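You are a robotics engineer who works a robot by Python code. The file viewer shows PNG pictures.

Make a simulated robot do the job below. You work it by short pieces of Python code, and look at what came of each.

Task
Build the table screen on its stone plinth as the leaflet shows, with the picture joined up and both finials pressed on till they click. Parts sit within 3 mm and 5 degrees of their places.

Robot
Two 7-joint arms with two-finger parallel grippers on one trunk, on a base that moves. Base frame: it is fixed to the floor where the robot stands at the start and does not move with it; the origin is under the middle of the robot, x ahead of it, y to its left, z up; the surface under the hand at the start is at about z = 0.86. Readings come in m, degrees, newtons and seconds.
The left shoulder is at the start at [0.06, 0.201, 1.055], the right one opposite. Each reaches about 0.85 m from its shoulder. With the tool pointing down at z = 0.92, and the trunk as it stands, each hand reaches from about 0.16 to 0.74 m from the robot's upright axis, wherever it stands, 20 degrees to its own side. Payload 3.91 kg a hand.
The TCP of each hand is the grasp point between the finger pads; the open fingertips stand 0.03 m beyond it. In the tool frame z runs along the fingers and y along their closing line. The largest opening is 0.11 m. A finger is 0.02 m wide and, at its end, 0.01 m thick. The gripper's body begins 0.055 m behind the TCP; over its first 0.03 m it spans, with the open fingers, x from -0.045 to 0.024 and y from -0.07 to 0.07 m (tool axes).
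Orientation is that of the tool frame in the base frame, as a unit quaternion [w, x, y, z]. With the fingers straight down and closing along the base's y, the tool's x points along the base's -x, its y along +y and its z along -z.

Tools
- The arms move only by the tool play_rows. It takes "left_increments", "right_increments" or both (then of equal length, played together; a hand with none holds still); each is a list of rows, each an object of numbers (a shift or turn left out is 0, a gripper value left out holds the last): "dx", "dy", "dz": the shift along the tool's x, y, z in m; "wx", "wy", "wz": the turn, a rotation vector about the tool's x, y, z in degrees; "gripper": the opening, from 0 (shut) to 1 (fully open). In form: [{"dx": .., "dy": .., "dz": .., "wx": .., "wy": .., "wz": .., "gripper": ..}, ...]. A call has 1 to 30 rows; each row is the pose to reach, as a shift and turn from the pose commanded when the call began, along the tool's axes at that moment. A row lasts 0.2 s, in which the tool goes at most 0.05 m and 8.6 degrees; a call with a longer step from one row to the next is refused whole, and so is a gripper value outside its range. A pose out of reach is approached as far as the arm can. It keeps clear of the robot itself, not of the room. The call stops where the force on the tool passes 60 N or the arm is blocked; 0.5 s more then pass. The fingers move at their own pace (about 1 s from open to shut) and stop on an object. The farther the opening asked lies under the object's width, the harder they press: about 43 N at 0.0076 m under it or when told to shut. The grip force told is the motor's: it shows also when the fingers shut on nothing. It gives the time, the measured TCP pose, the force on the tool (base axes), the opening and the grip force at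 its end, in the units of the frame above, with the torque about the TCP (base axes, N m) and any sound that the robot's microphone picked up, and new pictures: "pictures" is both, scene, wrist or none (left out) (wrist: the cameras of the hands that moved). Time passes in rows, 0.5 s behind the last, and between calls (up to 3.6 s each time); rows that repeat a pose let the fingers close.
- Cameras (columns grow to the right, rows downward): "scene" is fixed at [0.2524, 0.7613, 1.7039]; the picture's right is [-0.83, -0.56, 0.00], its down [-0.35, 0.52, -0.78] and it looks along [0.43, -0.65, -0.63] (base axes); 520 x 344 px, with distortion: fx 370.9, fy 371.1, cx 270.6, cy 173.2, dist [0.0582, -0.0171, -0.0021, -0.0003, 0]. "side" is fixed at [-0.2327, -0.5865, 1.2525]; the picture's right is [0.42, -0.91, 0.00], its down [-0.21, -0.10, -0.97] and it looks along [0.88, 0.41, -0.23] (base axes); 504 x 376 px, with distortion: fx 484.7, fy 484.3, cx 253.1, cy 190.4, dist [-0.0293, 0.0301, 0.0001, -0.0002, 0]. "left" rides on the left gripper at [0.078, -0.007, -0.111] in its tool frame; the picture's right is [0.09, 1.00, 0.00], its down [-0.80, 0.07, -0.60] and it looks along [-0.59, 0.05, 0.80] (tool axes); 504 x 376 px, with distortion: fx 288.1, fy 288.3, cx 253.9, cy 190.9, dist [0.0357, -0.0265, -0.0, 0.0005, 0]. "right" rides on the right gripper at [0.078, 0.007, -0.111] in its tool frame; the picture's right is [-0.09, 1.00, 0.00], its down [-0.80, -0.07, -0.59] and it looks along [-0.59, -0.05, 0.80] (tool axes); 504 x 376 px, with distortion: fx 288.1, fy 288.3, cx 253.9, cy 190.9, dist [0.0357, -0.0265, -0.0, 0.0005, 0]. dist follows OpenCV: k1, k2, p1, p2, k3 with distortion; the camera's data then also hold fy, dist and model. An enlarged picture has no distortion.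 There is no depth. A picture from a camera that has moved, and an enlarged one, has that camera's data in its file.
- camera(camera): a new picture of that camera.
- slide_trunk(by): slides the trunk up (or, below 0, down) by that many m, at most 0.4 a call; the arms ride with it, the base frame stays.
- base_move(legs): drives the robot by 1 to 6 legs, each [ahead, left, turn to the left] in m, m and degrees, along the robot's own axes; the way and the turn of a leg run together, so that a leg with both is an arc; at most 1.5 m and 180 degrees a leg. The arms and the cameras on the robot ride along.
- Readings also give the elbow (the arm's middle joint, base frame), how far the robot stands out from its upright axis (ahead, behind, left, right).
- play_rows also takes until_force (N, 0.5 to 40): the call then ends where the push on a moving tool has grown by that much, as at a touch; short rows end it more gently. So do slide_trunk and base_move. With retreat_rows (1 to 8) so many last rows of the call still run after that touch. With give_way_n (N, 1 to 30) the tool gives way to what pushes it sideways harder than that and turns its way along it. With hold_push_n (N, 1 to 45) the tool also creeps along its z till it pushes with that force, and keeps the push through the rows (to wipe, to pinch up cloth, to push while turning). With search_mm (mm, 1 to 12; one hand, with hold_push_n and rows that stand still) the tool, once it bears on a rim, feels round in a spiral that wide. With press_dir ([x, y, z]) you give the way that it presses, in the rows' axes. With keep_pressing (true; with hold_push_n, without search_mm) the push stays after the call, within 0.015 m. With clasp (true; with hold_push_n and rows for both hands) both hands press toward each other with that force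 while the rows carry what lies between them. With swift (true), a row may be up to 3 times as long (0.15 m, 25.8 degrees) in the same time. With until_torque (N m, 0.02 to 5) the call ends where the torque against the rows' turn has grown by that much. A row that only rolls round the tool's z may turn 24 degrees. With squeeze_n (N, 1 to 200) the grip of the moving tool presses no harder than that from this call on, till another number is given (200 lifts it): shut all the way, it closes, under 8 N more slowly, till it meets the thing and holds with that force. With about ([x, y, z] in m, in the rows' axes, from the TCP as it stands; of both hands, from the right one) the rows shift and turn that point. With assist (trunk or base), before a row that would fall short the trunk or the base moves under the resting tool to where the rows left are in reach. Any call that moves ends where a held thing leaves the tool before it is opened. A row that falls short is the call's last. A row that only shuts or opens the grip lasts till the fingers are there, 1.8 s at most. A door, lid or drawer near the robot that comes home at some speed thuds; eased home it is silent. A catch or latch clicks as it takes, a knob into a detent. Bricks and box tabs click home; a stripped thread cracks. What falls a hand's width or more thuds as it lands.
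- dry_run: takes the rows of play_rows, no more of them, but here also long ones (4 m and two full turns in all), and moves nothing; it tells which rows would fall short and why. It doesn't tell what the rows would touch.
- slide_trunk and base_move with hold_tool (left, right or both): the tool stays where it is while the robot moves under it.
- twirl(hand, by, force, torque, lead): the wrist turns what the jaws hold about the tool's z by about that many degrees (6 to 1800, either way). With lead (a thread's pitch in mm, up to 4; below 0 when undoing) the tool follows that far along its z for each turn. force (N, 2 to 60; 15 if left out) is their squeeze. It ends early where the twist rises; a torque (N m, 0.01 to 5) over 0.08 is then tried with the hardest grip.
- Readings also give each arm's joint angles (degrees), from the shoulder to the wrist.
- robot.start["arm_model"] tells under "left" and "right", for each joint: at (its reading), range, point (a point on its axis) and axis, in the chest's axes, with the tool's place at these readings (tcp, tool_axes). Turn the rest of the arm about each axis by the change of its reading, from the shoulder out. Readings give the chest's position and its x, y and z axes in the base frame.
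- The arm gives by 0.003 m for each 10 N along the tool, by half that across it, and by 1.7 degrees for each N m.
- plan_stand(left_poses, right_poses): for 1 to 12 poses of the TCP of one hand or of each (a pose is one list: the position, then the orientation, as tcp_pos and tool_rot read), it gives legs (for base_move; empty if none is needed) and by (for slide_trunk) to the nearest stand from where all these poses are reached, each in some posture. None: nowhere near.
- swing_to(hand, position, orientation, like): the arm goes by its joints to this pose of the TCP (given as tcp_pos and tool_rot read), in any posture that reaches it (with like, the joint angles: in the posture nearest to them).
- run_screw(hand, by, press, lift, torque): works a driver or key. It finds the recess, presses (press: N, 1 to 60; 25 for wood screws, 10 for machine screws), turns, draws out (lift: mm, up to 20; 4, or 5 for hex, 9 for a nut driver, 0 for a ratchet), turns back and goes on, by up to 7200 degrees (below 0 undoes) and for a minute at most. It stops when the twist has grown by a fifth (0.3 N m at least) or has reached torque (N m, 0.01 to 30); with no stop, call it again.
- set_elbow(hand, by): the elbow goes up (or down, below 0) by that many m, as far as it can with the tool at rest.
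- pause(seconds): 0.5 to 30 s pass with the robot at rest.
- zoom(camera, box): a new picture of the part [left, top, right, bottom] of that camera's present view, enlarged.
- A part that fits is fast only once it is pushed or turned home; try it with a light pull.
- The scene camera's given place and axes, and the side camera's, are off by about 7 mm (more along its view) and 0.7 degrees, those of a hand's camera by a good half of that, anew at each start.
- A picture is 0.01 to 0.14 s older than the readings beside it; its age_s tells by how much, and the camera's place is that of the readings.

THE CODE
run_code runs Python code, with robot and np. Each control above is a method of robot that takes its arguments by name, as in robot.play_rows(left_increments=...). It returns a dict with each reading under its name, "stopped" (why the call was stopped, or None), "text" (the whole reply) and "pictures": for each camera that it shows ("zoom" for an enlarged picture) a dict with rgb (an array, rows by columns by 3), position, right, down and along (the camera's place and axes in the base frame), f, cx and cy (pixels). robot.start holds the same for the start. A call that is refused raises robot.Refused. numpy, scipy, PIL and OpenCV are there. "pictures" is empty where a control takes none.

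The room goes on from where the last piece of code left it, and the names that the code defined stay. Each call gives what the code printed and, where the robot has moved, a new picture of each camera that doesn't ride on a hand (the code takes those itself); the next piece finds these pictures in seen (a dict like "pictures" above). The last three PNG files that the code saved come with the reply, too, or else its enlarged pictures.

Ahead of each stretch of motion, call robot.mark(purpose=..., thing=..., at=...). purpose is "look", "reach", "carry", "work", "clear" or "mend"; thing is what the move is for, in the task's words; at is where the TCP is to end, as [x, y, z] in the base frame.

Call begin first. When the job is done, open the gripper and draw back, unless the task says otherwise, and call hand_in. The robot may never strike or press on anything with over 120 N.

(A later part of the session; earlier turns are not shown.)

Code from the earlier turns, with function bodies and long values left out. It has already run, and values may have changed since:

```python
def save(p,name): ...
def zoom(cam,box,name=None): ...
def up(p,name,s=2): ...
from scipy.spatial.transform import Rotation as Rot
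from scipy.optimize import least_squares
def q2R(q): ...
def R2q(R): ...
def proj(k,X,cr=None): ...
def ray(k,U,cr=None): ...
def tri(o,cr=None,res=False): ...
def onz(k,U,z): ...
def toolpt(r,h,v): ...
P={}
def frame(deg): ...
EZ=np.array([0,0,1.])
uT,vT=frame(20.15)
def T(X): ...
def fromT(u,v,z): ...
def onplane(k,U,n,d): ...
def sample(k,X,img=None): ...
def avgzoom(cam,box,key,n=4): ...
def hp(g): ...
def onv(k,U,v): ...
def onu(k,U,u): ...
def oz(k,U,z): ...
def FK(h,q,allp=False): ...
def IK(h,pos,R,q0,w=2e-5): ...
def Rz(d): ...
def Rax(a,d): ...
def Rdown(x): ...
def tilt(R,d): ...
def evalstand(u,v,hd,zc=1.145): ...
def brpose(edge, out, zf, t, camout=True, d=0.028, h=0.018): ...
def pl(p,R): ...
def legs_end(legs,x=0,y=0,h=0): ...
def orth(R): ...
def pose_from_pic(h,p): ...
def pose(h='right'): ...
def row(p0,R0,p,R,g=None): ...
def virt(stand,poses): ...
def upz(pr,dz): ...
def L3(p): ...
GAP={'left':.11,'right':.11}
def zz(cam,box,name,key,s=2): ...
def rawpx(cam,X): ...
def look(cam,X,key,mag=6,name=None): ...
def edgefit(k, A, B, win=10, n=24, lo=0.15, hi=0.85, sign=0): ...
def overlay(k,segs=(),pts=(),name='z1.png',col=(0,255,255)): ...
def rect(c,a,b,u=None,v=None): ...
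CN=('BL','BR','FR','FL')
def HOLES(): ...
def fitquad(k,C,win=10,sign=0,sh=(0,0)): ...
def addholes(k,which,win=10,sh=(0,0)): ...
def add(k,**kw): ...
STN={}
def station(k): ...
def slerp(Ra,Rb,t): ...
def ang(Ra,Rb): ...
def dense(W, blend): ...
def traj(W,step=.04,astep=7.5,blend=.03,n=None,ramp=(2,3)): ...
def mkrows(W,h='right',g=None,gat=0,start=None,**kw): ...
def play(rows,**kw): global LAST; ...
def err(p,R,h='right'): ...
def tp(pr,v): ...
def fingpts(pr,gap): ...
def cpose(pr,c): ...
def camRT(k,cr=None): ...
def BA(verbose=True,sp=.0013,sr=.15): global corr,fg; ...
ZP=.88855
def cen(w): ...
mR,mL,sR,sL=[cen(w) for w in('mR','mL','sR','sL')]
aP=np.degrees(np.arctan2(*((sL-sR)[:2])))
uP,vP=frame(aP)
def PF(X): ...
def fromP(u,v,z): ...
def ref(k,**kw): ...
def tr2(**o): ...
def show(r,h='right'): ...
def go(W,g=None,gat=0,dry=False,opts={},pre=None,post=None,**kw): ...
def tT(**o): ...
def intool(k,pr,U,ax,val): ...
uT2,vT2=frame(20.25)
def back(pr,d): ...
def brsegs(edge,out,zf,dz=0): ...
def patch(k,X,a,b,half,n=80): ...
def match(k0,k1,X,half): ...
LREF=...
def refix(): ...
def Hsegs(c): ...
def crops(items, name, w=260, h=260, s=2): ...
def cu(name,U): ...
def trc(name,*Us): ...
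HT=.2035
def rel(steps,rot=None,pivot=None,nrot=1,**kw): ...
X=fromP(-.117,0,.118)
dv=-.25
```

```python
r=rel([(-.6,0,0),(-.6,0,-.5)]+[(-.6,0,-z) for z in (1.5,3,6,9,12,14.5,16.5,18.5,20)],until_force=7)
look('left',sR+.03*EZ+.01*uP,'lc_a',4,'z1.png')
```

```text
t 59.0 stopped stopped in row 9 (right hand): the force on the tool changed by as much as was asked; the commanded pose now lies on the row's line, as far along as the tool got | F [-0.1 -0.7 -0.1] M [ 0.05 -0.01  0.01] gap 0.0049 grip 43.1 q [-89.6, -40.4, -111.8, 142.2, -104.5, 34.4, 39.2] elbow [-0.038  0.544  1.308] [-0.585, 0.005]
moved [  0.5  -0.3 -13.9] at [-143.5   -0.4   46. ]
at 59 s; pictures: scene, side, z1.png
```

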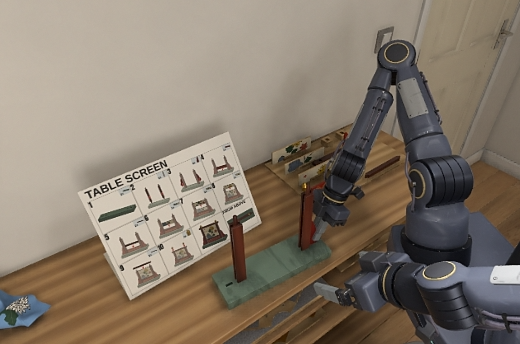

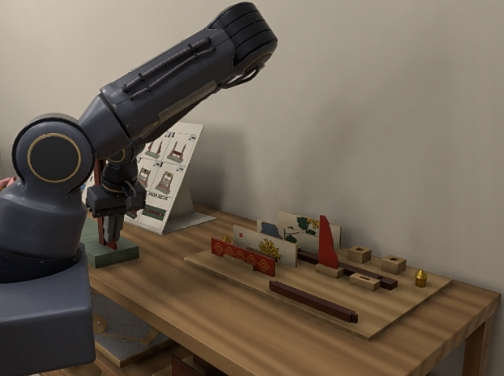

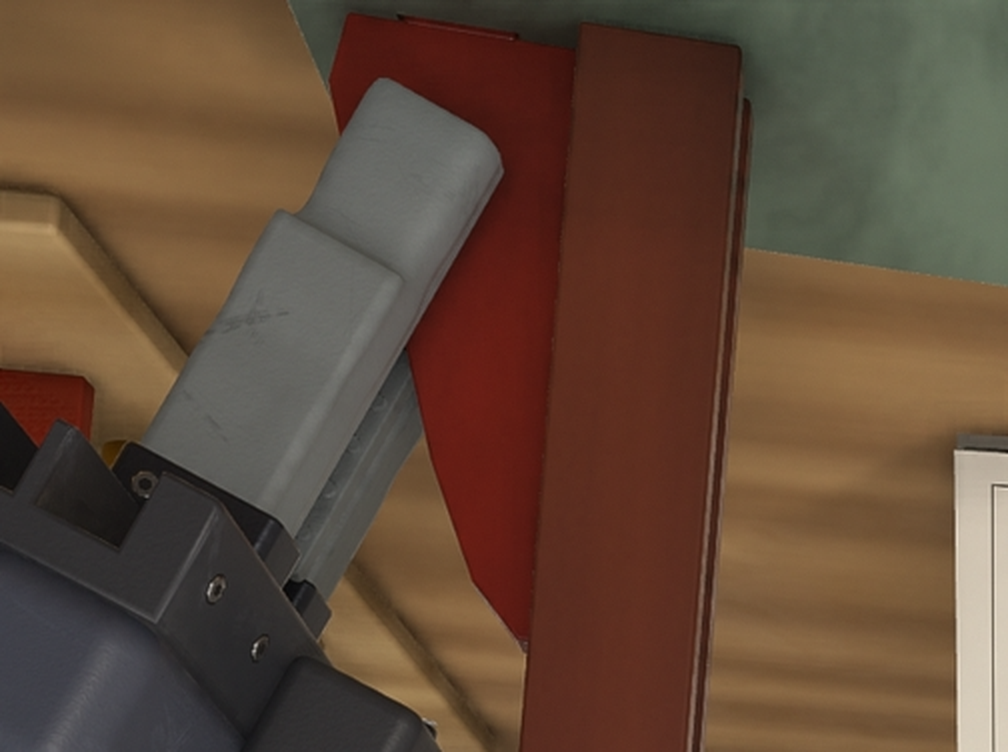

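```python
CH=np.array(LAST['chest position']);RC=orth(np.array(LAST['chest axes']).T)
def armpts(q,ch=None):
    ch=CH if ch is None else ch
    pts=FK('right',q,True)[2]; return [ch+RC@pts[i] for i in(1,3,5)]
def segd(a,b,c,d):
    t=np.linspace(0,1,60)[:,None]; A=a+(b-a)*t; B=c+(d-c)*t
    return np.sqrt(((A[:,None]-B[None])**2).sum(2)).min()
def clear(q,ch=None):
    s,e,w=armpts(q,ch); return [round(min(segd(e,w,m,m+.23*EZ),segd(s,e,m,m+.23*EZ)),3) for m in(mR,mL)]
def swivel(q,ch=None):
    s,e,w=armpts(q,ch); d=(w-s)/np.linalg.norm(w-s); upv=EZ-d*(d@EZ); upv/=np.linalg.norm(upv); rt=np.cross(d,upv)
    return np.degrees(np.arctan2((e-s)@rt,(e-s)@upv))
def IKs(p,R,sw,q0,ch=None):
    ch=CH if ch is None else ch
    def f(q):
        a,Rt=FK('right',q); return np.concatenate([a-RC.T@(p-ch),0.2*Rot.from_matrix(Rt@(RC.T@R).T).as_rotvec(),[(swivel(q,ch)-sw)*.002]])
    s=least_squares(f,q0,x_scale=50); return s.x,np.linalg.norm(s.fun)
print('seen swivels',[round(swivel(np.array(q))) for q in ([64.1,35.9,-55.2,36.9,35.1,96.5,-121],[-37.4,47.3,-57.8,76.2,19.6,71.6,-33.6],[-49.4,6.9,-56.1,116,-16.6,59.1,-16.9],[-44.7,-72.8,-84.5,59.6,-61.3,87.3,-99.3],LAST['right_joint angles'])])
for t,h in ((22,.018),(20,.028)):
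  bL=brpose(fromP(.1065,0,0),uP,ZP,t,h=h); print(t,T(bL[0]-.205*bL[1][:,2]))
  for sw in (-60,-40,-20,0,20,40):
    q,e=IKs(*bL,sw,np.array([0,60,0,50,-10,80,170.])); print(sw,q.round(),round(e,4),clear(q),T(armpts(q)[1]))
```

```text
seen swivels [-38, -20, 16, 81, 54]
22 [0.6415 0.4968 1.1244]
-60 [-23.  89. -80.  45.  50.  95. 144.] 0.0 [np.float64(0.188), np.float64(0.078)] [0.4157 0.2931 1.1938]
-40 [-21.  82. -61.  45.  31.  90. 150.] 0.0 [np.float64(0.18), np.float64(0.076)] [0.4064 0.319  1.2265]
-20 [-16.  76. -41.  45.  13.  87. 157.] 0.0 [np.float64(0.167), np.float64(0.071)] [0.3933 0.3536 1.2479]
0 [-10.  72. -21.  45.  -6.  86. 165.] 0.0 [np.float64(0.15), np.float64(0.065)] [0.3781 0.3929 1.2553]
20 [ -2.  71.  -0.  45. -25.  89. 173.] 0.0 [np.float64(0.127), np.float64(0.056)] [0.3624 0.432  1.2479]
40 [  5.  72.  21.  45. -43.  93. 179.] 0.0 [np.float64(0.1), np.float64(0.046)] [0.3483 0.4662 1.2265]
20 [0.6339 0.4961 1.1374]
-60 [-25.  87. -80.  48.  50.  93. 143.] 0.0 [np.float64(0.196), np.float64(0.081)] [0.414  0.2854 1.205 ]
-40 [-22.  80. -62.  48.  32.  88. 149.] 0.0 [np.float64(0.189), np.float64(0.08)] [0.4033 0.3128 1.2401]
-20 [-17.  74. -42.  48.  13.  84. 157.] 0.0 [np.float64(0.177), np.float64(0.077)] [0.3887 0.3497 1.263 ]
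0 [-11.  70. -21.  48.  -6.  84. 165.] 0.0 [np.float64(0.16), np.float64(0.072)] [0.372  0.3917 1.271 ]
20 [ -2.  68.  -0.  48. -24.  86. 173.] 0.0 [np.float64(0.138), np.float64(0.065)] [0.3552 0.4336 1.263 ]
40 [  6.  70.  21.  48. -43.  91. 180.] 0.0 [np.float64(0.111), np.float64(0.056)] [0.3404 0.4704 1.2401]
at 59 s; pictures: none, as the robot has not moved
```

```python
b1=brpose(fromT(-.0784,.7168,0),-uT2,.8858,22,d=.029,h=.023)
robot.mark(purpose='reach',thing='second side bracket',at=L3(b1[0]))
p0,R0=pose()
r=go([(p0+.07*EZ-.05*uP,R0),(fromT(.0,.63,1.07),slerp(R0,b1[1],.6)),back(b1,.12),back(b1,.02)],pre=.03,blend=[.04,.1,.05])
STN['r9']=pose()
look('right',b1[0]-.015*EZ,'r9_a',3.5)
overlay('r9_a',segs=brsegs(fromT(-.0784,.7168,0),-uT2,.8858),pts=proj('r9_a',np.array(fingpts(STN['r9'],GAP['right']))),name='z1.png')
look('scene',sR+.04*EZ,'sc_t',5,'z2.png')
```

```text
t 64.5 stopped None | F [-0.5 -0.5 -0.6] M [-0.02  0.03 -0.01] gap 0.0301 grip 0.1 q [-44.0, -70.3, -81.9, 72.5, -61.2, 83.9, -86.8] elbow [-0.229  0.406  1.171] [-0.585, 0.005]
pose [-0.1261  0.7193  0.9563] err mm [0.08 2.6  1.15] deg [-0.08 -0.15 -0.3 ]
at 65 s; pictures: scene, side, z1.png, z2.png
```

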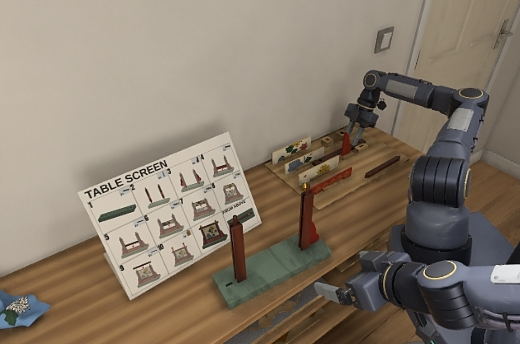

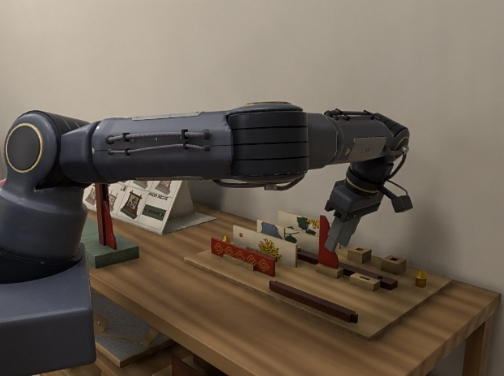

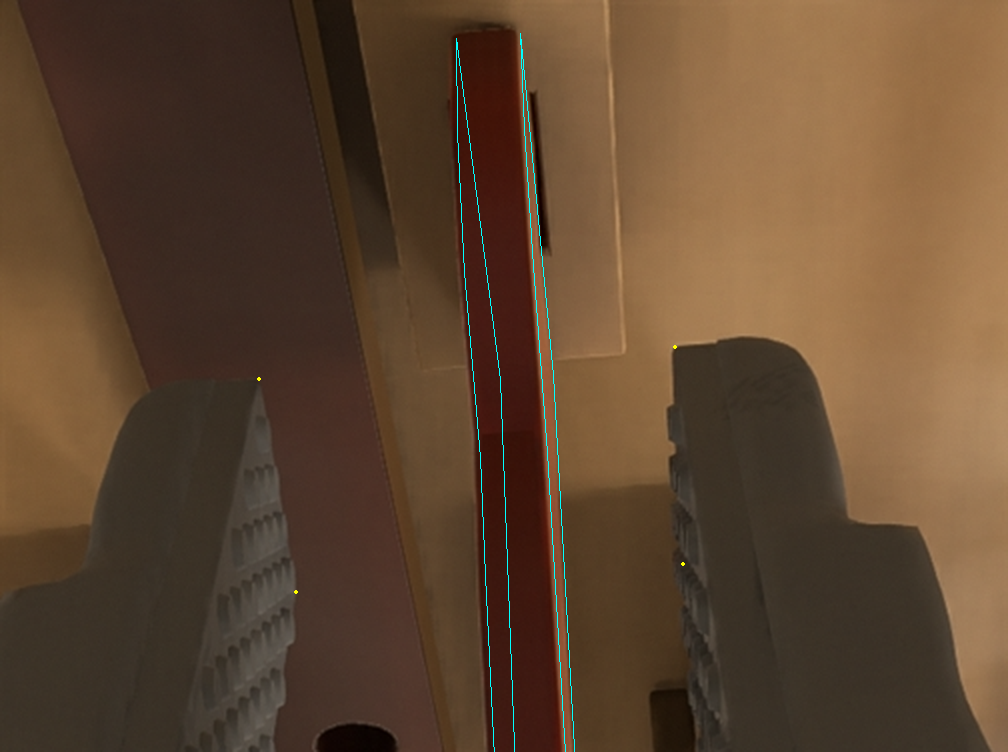

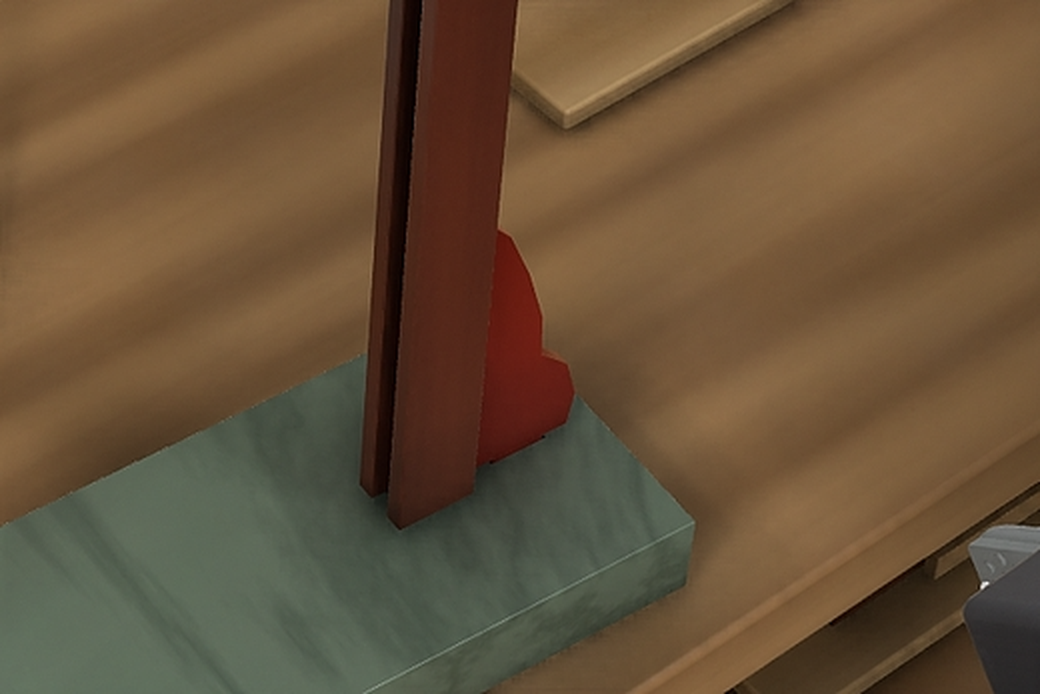

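```python
g1=(b1[0]+.0003*vT-.0005*uT,b1[1])
r=go([g1],step=.015,post=0,ramp=(1,2))
bL=brpose(fromP(.1065,0,0),uP,ZP,22,d=.029,h=.023)
st=((pose()[0]+b1[0])/2,b1[1]); yaw=-180-(aP-20.25)
WL=[(st[0]+.09*EZ,st[1]),(fromT(.08,.63,1.17),Rz(yaw*.42)@b1[1]),(fromT(.3,.47,1.235),Rz(yaw*.8)@b1[1]),(fromT(.44,.385,1.20),bL[1])]
print(T(bL[0])); go(WL,start=st,blend=[.04,.1,.08],dry=True)
W2=[(fromT(.595,.39,1.05),bL[1]),(bL[0]+.022*uP+.05*EZ,bL[1]),(bL[0]+.011*uP+.020*EZ,bL[1])]
go(WL+W2,start=st,blend=.03,dry=True)
```

```text
t 66.4 stopped None | F [ 0.6  1.1 -0.9] M [-0.07  0.01 -0.04] gap 0.0053 grip 43.0 q [-44.1, -70.4, -85.7, 74.0, -60.1, 80.2, -87.6] elbow [-0.229  0.406  1.171] [-0.585, 0.005]
pose [-0.1187  0.7144  0.9357] err mm [ 0.44 -2.63 -0.94] deg [-0.01 -0.12  0.09]
[0.5661 0.4897 0.9394]
NOT MOVED 29 rows every row is in reach
NOT MOVED 38 rows right hand would fall short: row 18, 19 (row 18: joint 6, 7 at its end (1 is at the shoulder); short by 0.022 m and 0.0 degrees; another posture of the arm reaches the last pose; with assist the robot looks for a place from which the rows are in reach)
at 66 s; pictures: scene, side
```

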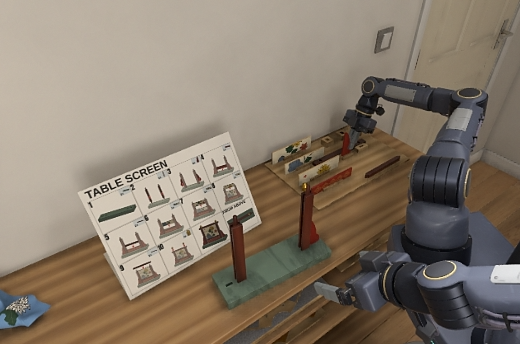

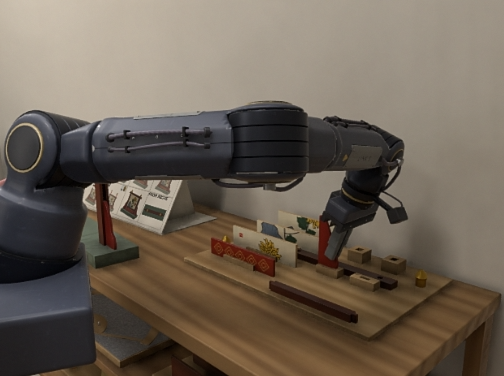

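```python
def Rb(f,t): return Rz(yaw*f)@b1[1]@Rax([0,1,0],22-t)
WL=[(st[0]+.09*EZ,st[1]),(fromT(.08,.64,1.17),Rb(.42,15)),(fromP(-.1,.035,.335),Rb(.78,5)),(fromP(.18,-.005,.325),Rb(.97,0)),(fromP(.178,0,.17),Rb(1,14))]
print(T(Rb(.97,0)[:,2]),ang(Rb(1,22),bL[1]))
preL=(bL[0]+.011*uP+.020*EZ,bL[1])
rows,tr=mkrows(WL+[preL],start=st,blend=[.04,.1,.1,.035,.03])
txt=robot.dry_run(right_increments=rows[::-1][::2][::-1])['text']; print(txt)
if 'every row' in txt:
    robot.mark(purpose='carry',thing='second side bracket',at=L3(bL[0]))
    r=go(WL,start=st,blend=[.04,.1,.1,.035],step=.046,astep=8.4,ramp=(2,2))
    q=np.array(r['right_joint angles']); print(swivel(q),clear(q))
```

```text
[-0.  0. -1.] 3.670317060804452e-15
right hand would fall short: row 16, 17, 18, 19 (row 16: joint 6, 7 at its end (1 is at the shoulder); short by 0.001 m and 5.0 degrees; another posture of the arm reaches the last pose; with assist the robot looks for a place from which the rows are in reach)
at 66 s; pictures: scene, side
```

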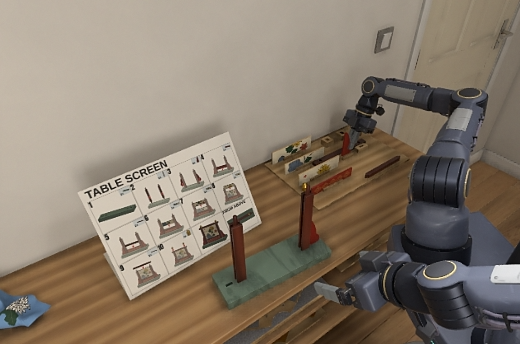

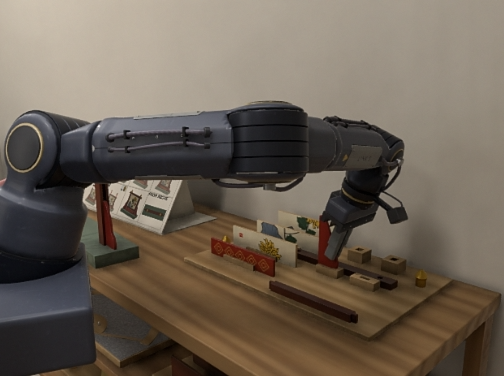

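```python
def dry(W,**kw):
    rows,tr=mkrows(W,**kw); k=(len(rows)+29)//30
    t=robot.dry_run(right_increments=rows[::-1][::k][::-1])['text']; return len(rows),k,t[:130]
for name,Wx in {
 'early':[(fromT(.12,.58,1.2),Rb(.5,15)),(fromP(-.1,0,.335),Rb(.95,5))],
 'near':[(fromT(.12,.5,1.2),Rb(.42,10)),(fromP(-.1,-.05,.335),Rb(.7,0))],
 'near2':[(fromT(.12,.5,1.2),Rb(.3,10)),(fromP(-.1,-.05,.335),Rb(.55,0))],
 'near3':[(fromT(.12,.5,1.2),Rb(.5,10)),(fromP(-.1,-.05,.335),Rb(.9,0))]}.items():
    print(name,dry([WL[0]]+Wx+WL[3:]+[preL],start=st,blend=[.04,.1,.1,.035,.03]))
q0=np.array(LAST['right_joint angles'])
A=(st[0]+.10*EZ,st[1]); qa,e=IKs(*A,75,q0); print(qa.round(),e)
for sw in (-10,-35):
  qd,e=IKs(*WL[3],sw,np.array([-30,55,-50,33,25,105,150.])); print(qd.round(),e)
  for t in np.linspace(0,1,11):
    p,R=FK('right',qa+(qd-qa)*t); print('  ',T(CH+RC@p).round(3),T(RC@R[:,2]).round(2),T(CH+RC@(p+R@[.105,0,-.126])).round(3))
```

```text
early (40, 2, 'right hand would fall short: row 17, 18, 19 (row 17: joint 6, 7 at its end (1 is at the shoulder); short by 0.001 m and 5.0 degree')
near (35, 2, 'right hand would fall short: row 15, 16, 18 (row 15: joint 6, 7 at its end (1 is at the shoulder); short by 0.002 m and 5.0 degree')
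near2 (37, 2, 'right hand would fall short: row 16, 17, 18, 19 (row 16: joint 6, 7 at its end (1 is at the shoulder); short by 0.001 m and 4.0 de')
near3 (39, 2, 'right hand would fall short: row 17, 18, 19 (row 17: joint 6, 7 at its end (1 is at the shoulder); short by 0.002 m and 5.0 degree')
[-41. -60. -82.  72. -50.  87. -87.] 1.2986876828258543e-07
[-22.  53. -37.  32.   9. 100. 155.] 9.604757758832058e-08
   [-0.119  0.716  1.036] [ 0.37  0.   -0.93] [-0.263  0.715  1.114]
   [-0.106  0.736  1.137] [ 0.32  0.11 -0.94] [-0.237  0.682  1.22 ]
   [-0.067  0.745  1.232] [ 0.28  0.21 -0.94] [-0.172  0.649  1.314]
   [-0.004  0.742  1.314] [ 0.25  0.28 -0.93] [-0.076  0.618  1.393]
   [0.078 0.73  1.376] [ 0.22  0.33 -0.92] [0.039 0.59  1.453]
   [0.174 0.708 1.412] [ 0.21  0.35 -0.91] [0.166 0.565 1.494]
   [0.275 0.677 1.421] [ 0.2   0.34 -0.92] [0.297 0.542 1.513]
   [0.376 0.639 1.403] [ 0.18  0.3  -0.94] [0.422 0.522 1.509]
   [0.467 0.594 1.359] [ 0.14  0.23 -0.96] [0.536 0.507 1.479]
   [0.543 0.543 1.294] [ 0.08  0.13 -0.99] [0.633 0.495 1.422]
   [0.6   0.488 1.214] [ 0. -0. -1.] [0.705 0.488 1.34 ]
[-27.  58. -64.  32.  32. 102. 148.] 1.699719282520789e-07
   [-0.119  0.716  1.036] [ 0.37  0.   -0.93] [-0.263  0.715  1.114]
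   [-0.103  0.732  1.129] [ 0.34  0.08 -0.94] [-0.236  0.682  1.211]
   [-0.065  0.74   1.217] [ 0.3   0.15 -0.94] [-0.173  0.65   1.302]
   [-0.005  0.739  1.294] [ 0.28  0.21 -0.94] [-0.08   0.621  1.38 ]
   [0.073 0.729 1.354] [ 0.25  0.25 -0.93] [0.033 0.597 1.443]
   [0.165 0.709 1.393] [ 0.24  0.27 -0.93] [0.157 0.575 1.488]
   [0.264 0.68  1.407] [ 0.22  0.27 -0.94] [0.286 0.556 1.511]
   [0.365 0.643 1.395] [ 0.19  0.24 -0.95] [0.412 0.537 1.511]
   [0.459 0.598 1.356] [ 0.15  0.18 -0.97] [0.528 0.52  1.482]
   [0.539 0.546 1.294] [ 0.09  0.1  -0.99] [0.628 0.504 1.425]
   [0.6   0.488 1.214] [-0. -0. -1.] [0.705 0.488 1.34 ]
at 66 s; pictures: scene, side
```

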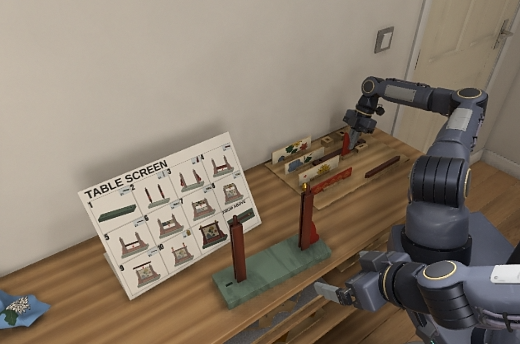

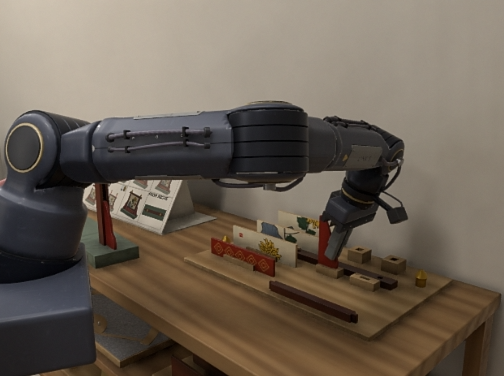

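```python
robot.mark(purpose='carry',thing='second side bracket',at=L3(bL[0]))
r=go([WL[0],(fromT(.12,.62,1.19),Rb(.33,14))],start=st,blend=[.04],step=.045,astep=8,ramp=(2,1))
qa=np.array(r['right_joint angles']); print(swivel(qa))
D=(fromP(.182,-.003,.30),Rb(1,2))
qd,e=IKs(*D,-35,np.array([-30,55,-50,33,25,105,150.])); print(qd.round(),e)
ok=True
for t in np.linspace(0,1,11):
    p,R=FK('right',qa+(qd-qa)*t); print('  ',T(CH+RC@p).round(3),PF(CH+RC@(p+R@[0,0,.07])).round(3),T(CH+RC@(p+R@[.105,0,-.126])).round(3))
```

```text
t 69.1 stopped None | F [0.5 0.3 0. ] M [-0.   -0.01  0.  ] gap 0.0053 grip 43.4 q [-10.3, -26.0, -38.4, 106.9, -36.5, 71.3, 11.2] elbow [-0.104  0.332  1.418] [-0.585, 0.005]
pose [0.1184 0.6185 1.191 ] err mm [-1.58 -1.52  0.95] deg [ 0.01 -0.12  0.15]
46.31511954333385
[-26.  60. -63.  34.  31. 101. 153.] 1.2423197187050947e-06
   [0.118 0.616 1.191] [-0.278  0.182  0.234] [0.054 0.501 1.288]
   [0.147 0.629 1.202] [-0.25   0.187  0.245] [0.114 0.51  1.31 ]
   [0.182 0.64  1.214] [-0.215  0.192  0.256] [0.18  0.524 1.33 ]
   [0.224 0.648 1.225] [-0.175  0.193  0.267] [0.25  0.542 1.348]
   [0.271 0.651 1.235] [-0.129  0.19   0.276] [0.322 0.559 1.361]
   [0.323 0.648 1.241] [-0.077  0.181  0.283] [0.394 0.574 1.369]
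   [0.379 0.637 1.244] [-0.023  0.164  0.285] [0.465 0.581 1.372]
   [0.438 0.616 1.241] [0.033 0.139 0.283] [0.533 0.58  1.369]
   [0.497 0.585 1.232] [0.088 0.102 0.273] [0.598 0.566 1.359]
   [0.552 0.543 1.214] [0.138 0.055 0.256] [0.658 0.54  1.34 ]
   [0.601 0.49  1.189] [ 0.18  -0.003  0.23 ] [0.71  0.5   1.311]
at 69 s; pictures: scene, side
```

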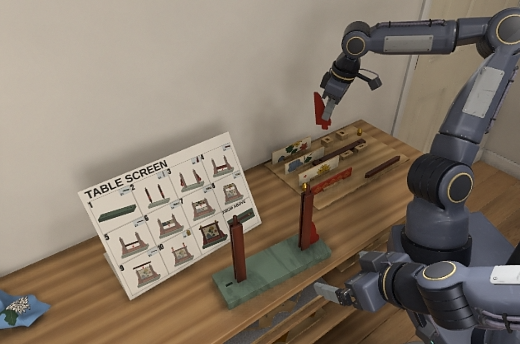

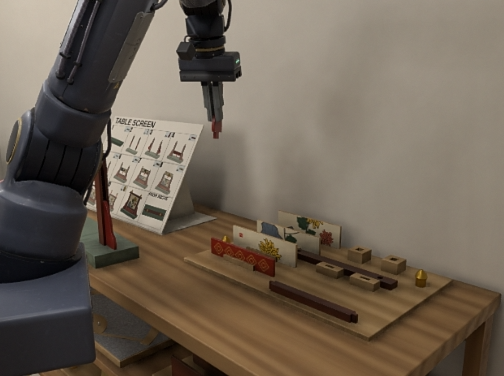

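```python
D=(fromP(.18,-.003,.31),Rb(1,1))
qd,e=IKs(*D,-35,qd)
r=robot.swing_to(hand='right',position=[float(a) for a in D[0]],orientation=[float(a) for a in R2q(D[1])],like=[float(a) for a in qd]); show(r); LAST=r; err(*D)
q=np.array(r['right_joint angles']); print(swivel(q),clear(q))
print(dry([WL[4],preL],blend=.04))
```

```text
t 73.5 stopped None | F [-0.8 -0.1 -0.8] M [-0.03  0.01  0.  ] gap 0.0053 grip 43.0 q [-27.1, 57.9, -61.7, 35.5, 29.0, 100.2, 152.8] elbow [0.338 0.324 1.353] [-0.585, 0.005]
pose [0.6    0.4889 1.1981] err mm [ 0.55 -0.95 -0.4 ] deg [0.33 0.01 0.19]
-32.24376617309831 [np.float64(0.235), np.float64(0.274)]
(9, 1, 'every row is in reach')
at 74 s; pictures: scene, side
```

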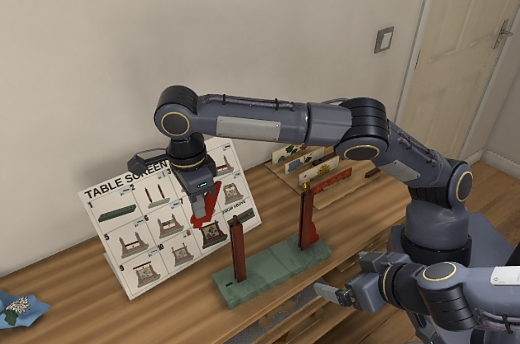

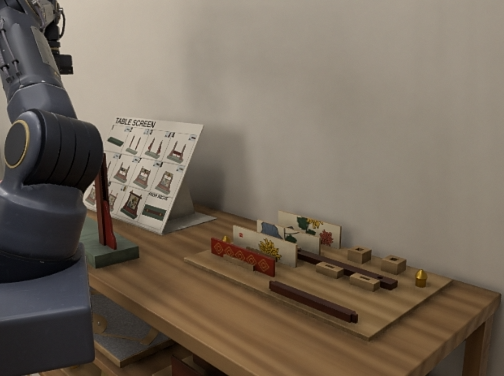

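```python
r=go([WL[4],preL],blend=.04,step=.035,ramp=(1,3))
q=np.array(r['right_joint angles']); print(swivel(q),clear(q))
STN['r10']=pose(); LREF[0]=('l2_L',P['pl_tFL'],.008,5); refix()
look('left',sL+.035*EZ,'lc_a',4,'z1.png'); look('scene',sL+.05*EZ,'sc_b',6,'z2.png'); look('right',sL+.01*EZ,'r10_a',4)
overlay('r10_a',pts=proj('r10_a',np.array([P['sL_'+k] for k in CN])),name='z3.png')
```

```text
t 76.3 stopped None | F [ 0.1  0.9 -0.8] M [-0.02  0.02  0.05] gap 0.0053 grip 42.7 q [-19.5, 79.4, -58.7, 40.7, 28.1, 93.6, 152.1] elbow [0.399 0.328 1.238] [-0.585, 0.005]
pose [0.5772 0.4933 0.9624] err mm [0.19 2.5  3.08] deg [-0.15 -0.1  -0.24]
-37.08296737356738 [np.float64(0.177), np.float64(0.089)]
left cam 5 refs [ 0.49  1.04 -0.83] [ 0.035  0.036 -0.016] res 38.9
at 76 s; pictures: scene, side, z1.png, z2.png, z3.png
```

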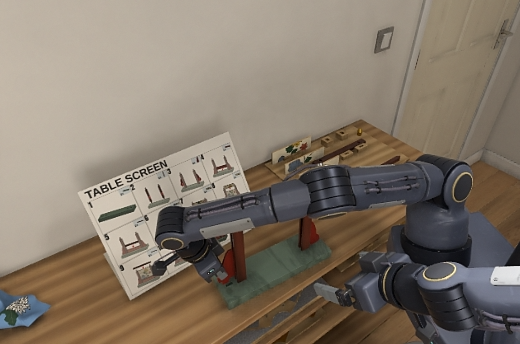

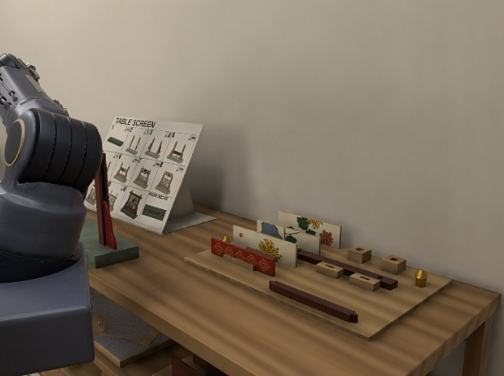

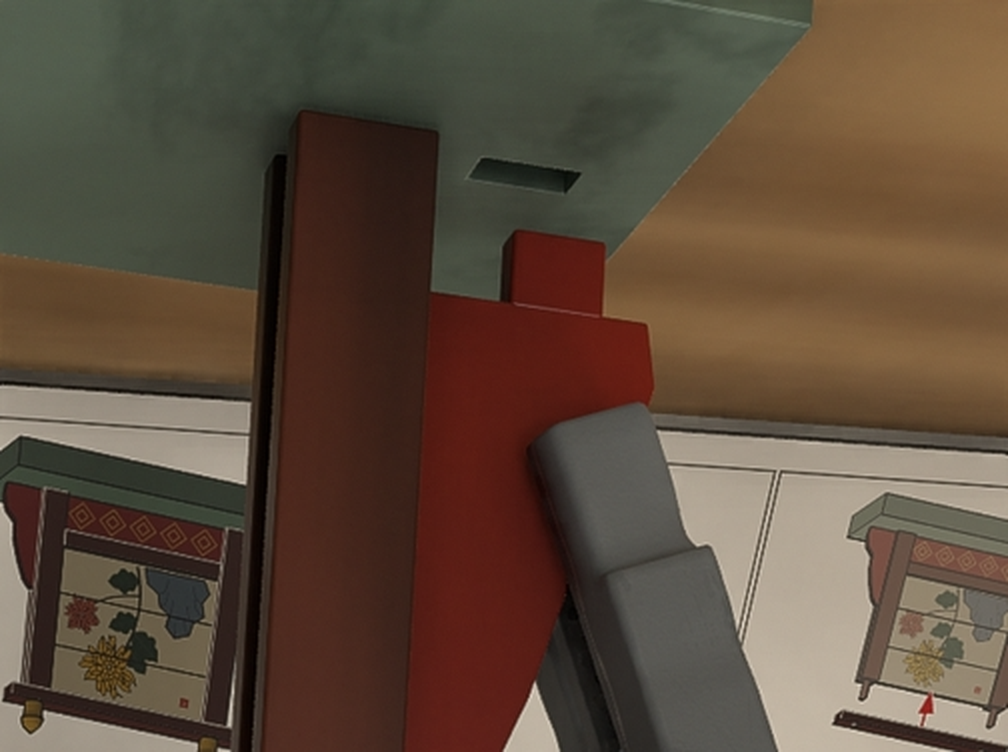

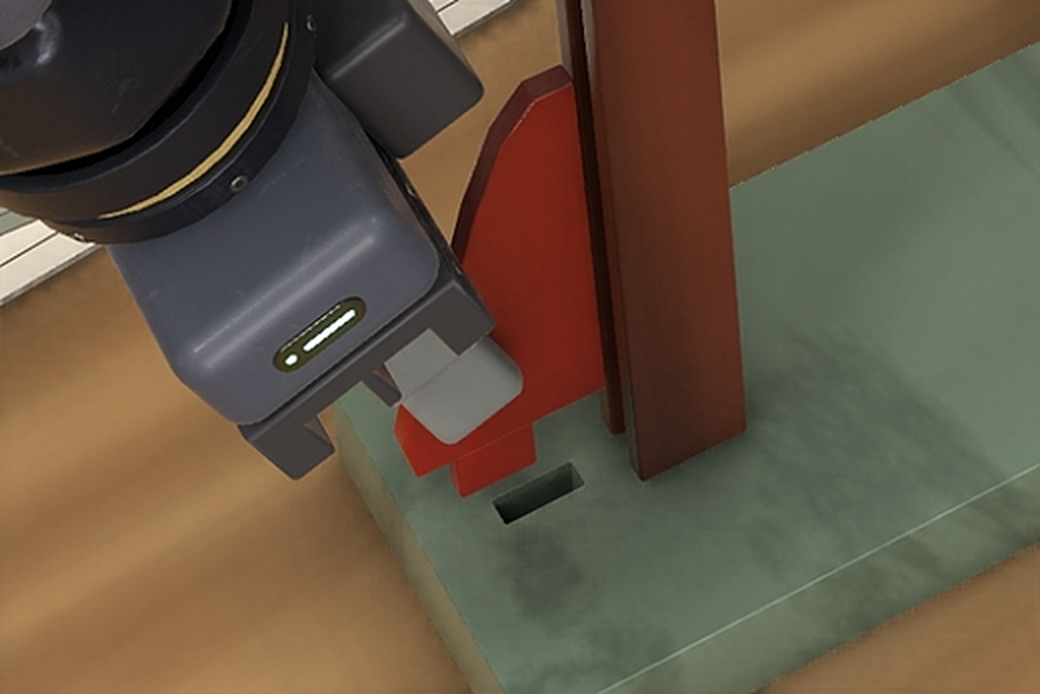

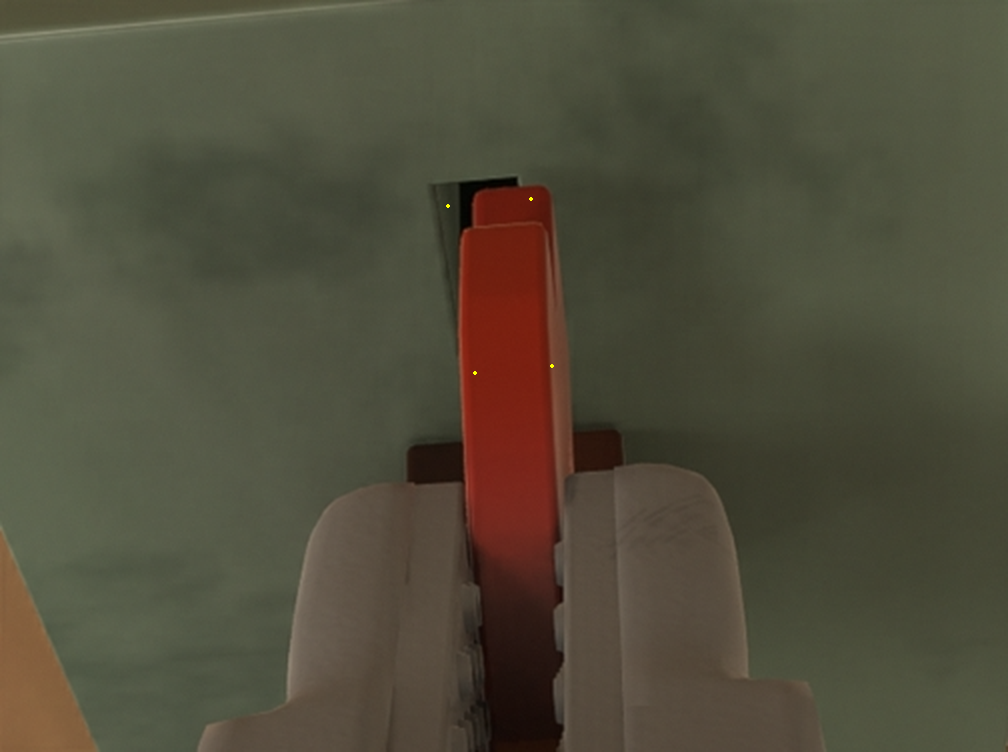

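```python
ref('lc_a',sL_FR=(481,157),sL_FL=(582,173),sL_BL=(566,194),sL_BR=(466,178))
ref('sc_b',sL_FL=(506,525),sL_BL=(492,502),sL_BR=(570,461),sL_FR=(585,484))
a=tr2(lc_a=(606,242),sc_b=(463,499));b=tr2(lc_a=(515,229),sc_b=(537,460));c=tr2(lc_a=(647,324),sc_b=(421,478))
ref('r10_a',sL_FL=(429,184),sL_BL=(518,177))
for U in [(474,189),(551,184)]: print(PF(onz('r10_a',U,a[2]))*1000)
for U in [(407,447),(621,430)]: print('post foot',PF(onz('r10_a',U,ZP))*1000)
X=fromP(.122,0,.122);look('left',X,'lc_b',6);look('scene',X,'sc_c',6)
def vl(u,v,z0=0,z1=.2035): return (fromP(u,v,z0),fromP(u,v,z1))
crops([('lc_b',X,[vl(.1125,-.01)]),('sc_c',X,[vl(.1125,-.0035),vl(.1125,.0035,.13),vl(.1125,-.01)])],'z3')
```

```text
lc_a shift [-1.1  2.2] spread [0.6 0.3]
sc_b shift [0.6 0.9] spread [0.8 0.7]
   [149.45   0.58   9.6 ] [0.01, 0.01]
   [132.01   0.95   9.67] [0.17, 0.17]
   [157.94   0.15  23.92] [0.01, 0.01]
r10_a shift [-16.  -21.8] spread [3.2 0.2]
[149.9315   0.7201   9.5951]
[149.7567   6.6262   9.5951]
post foot [111.6822  -9.6263   0.    ]
post foot [111.5809  10.34     0.    ]
at 76 s; pictures: z3.png
```

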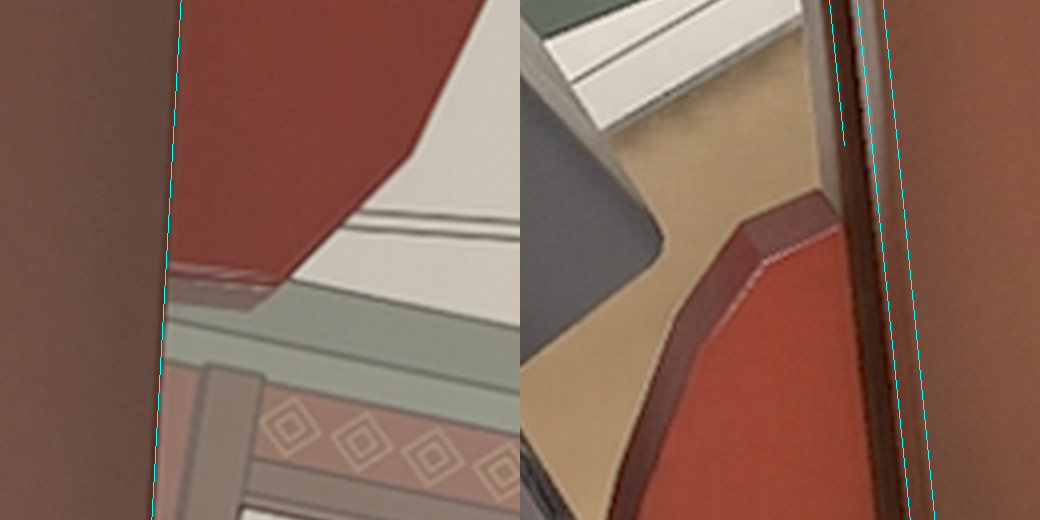

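```python
a=trc('z3',(284,284),(762,263)); b=trc('z3',(249,311),(741,224))
for U in [(840,226),(820,187)]: print(PF(onz(*cu('z3',U),a[2]))*1000)
print(PF(onz('sc_b',(605,388),c[2]))*1000)
```

```text
[123.76   0.05 123.12] [0.24, 0.24]
   [123.56   5.22 123.37] [0.12, 0.12]
[115.3318  -0.0138 123.1162]
[114.8199   5.4366 123.1162]
[115.2081   0.158   23.9159]
at 76 s; pictures: none, as the robot has not moved
```

```python
dv=-3.5;du=-8.0
r=rel([(0,-2,-.5),(0,dv,-1),(-.5,dv,-1.5),(-2,dv,-2),(-4.5,dv,-3),(-7,dv,-4)]+[(du,dv,-z) for z in (5,6.5,8,9.5,11.5,14.5,18,21.5,24,26,28,30)],rot=(.3,0,0),pivot=fromP(.141,.0036,.0096),nrot=2,until_force=8)
look('left',sL+.035*EZ,'lc_a',4,'z1.png'); look('scene',sL+.05*EZ,'sc_b',6,'z2.png'); STN['r11']=pose(); look('right',sL+.005*EZ,'r11_a',4,'z3.png')
```

```text
t 79.3 stopped stopped in row 12 (right hand): the force on the tool changed by as much as was asked; the commanded pose now lies on the row's line, as far along as the tool got | F [4.4 2.3 0.2] M [-0.08  0.16  0.  ] gap 0.0053 grip 43.5 q [-20.8, 79.2, -58.3, 43.9, 28.2, 90.8, 151.7] elbow [0.401 0.323 1.241] [-0.585, 0.005]
moved [-3.  -3.  -8.3] at [155.1  -0.5  65.6]
at 79 s; pictures: scene, side, z1.png, z2.png, z3.png
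```

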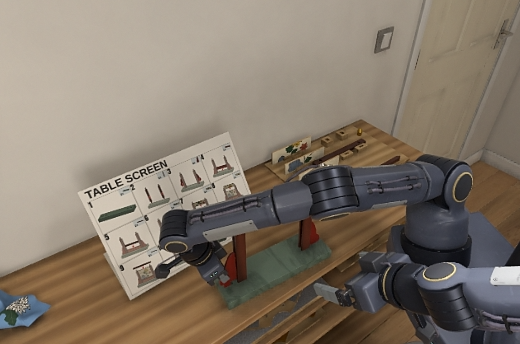

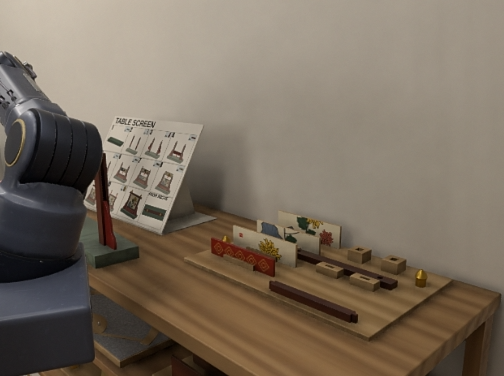

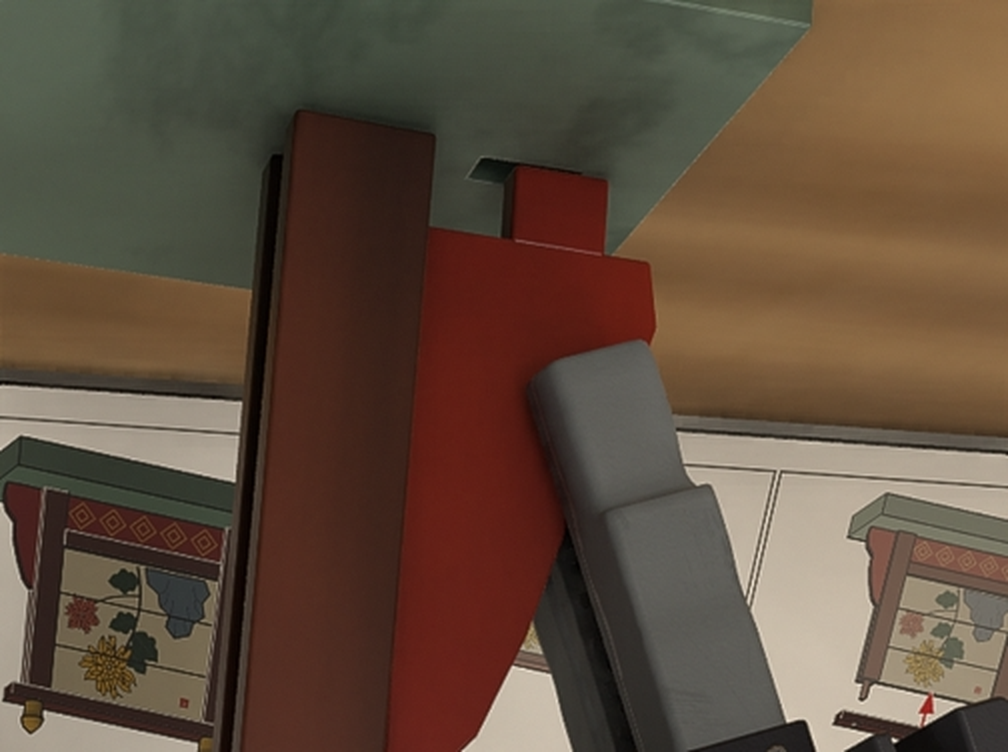

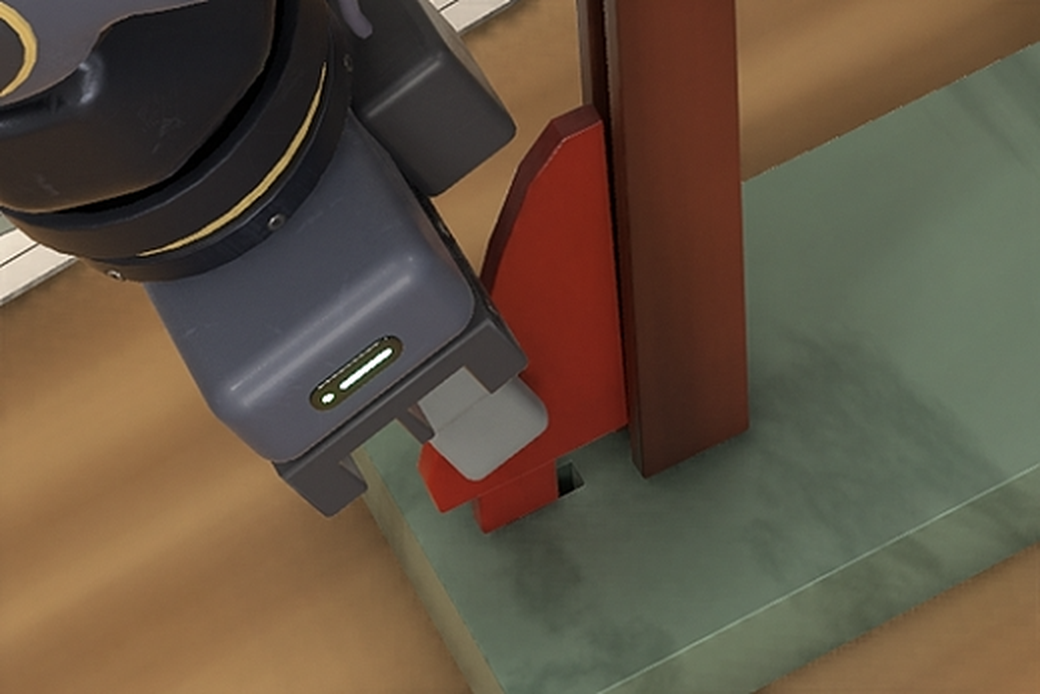

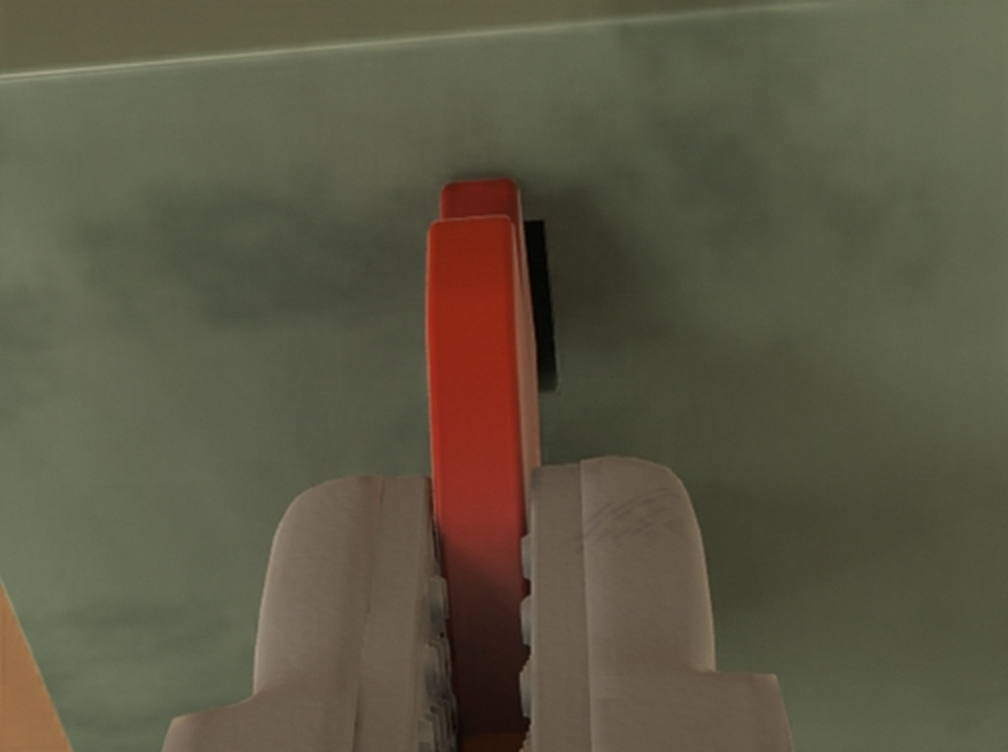

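```python
ref('lc_a',sL_FR=(481,157),sL_FL=(582,173),sL_BR=(466,178))
ref('sc_b',sL_BR=(570,461),sL_FR=(585,484))
a=tr2(lc_a=(608,180),sc_b=(484,534));b=tr2(lc_a=(516,165),sc_b=(559,497));c=tr2(lc_a=(650,262),sc_b=(443,513))
ref('r11_a',sL_BL=(544,219),sL_BR=(559,391))
for U in [(442,182),(518,178)]: print(PF(onz('r11_a',U,a[2]))*1000)
print('edge foot',PF(onz('sc_b',(628,425),c[2]))*1000)
print('post foot');tr2(lc_a=(436,134),sc_b=(644,479));tr2(lc_a=(295,110),sc_b=(750,429))
X=fromP(.117,0,.114);look('left',X,'lc_b',6);look('scene',X,'sc_c',6)
crops([('lc_b',X,[]),('sc_c',X,[])],'z3')
look('left',mL+.21*EZ,'lc_tL',6,'z1.png')
```

```text
lc_a shift [-2.2  2.2] spread [0.4 0.4]
sc_b shift [-0.2  0.2] spread [0.2 0.1]
   [147.3   -3.87   0.87] [0.05, 0.05]
   [129.73  -3.98   0.87] [0.01, 0.01]
   [155.73  -4.38  15.19] [0.09, 0.09]
r11_a shift [  8.3 -19.3] spread [1.3 0.6]
[147.6562  -3.9623   0.8687]
[147.4229   1.8635   0.8687]
edge foot [112.8303  -5.0384  15.1907]
post foot
   [112.36  -9.73   1.32] [0.02, 0.02]
   [86.73 -9.92  0.91] [0.23, 0.23]
at 79 s; pictures: z3.png, z1.png
```

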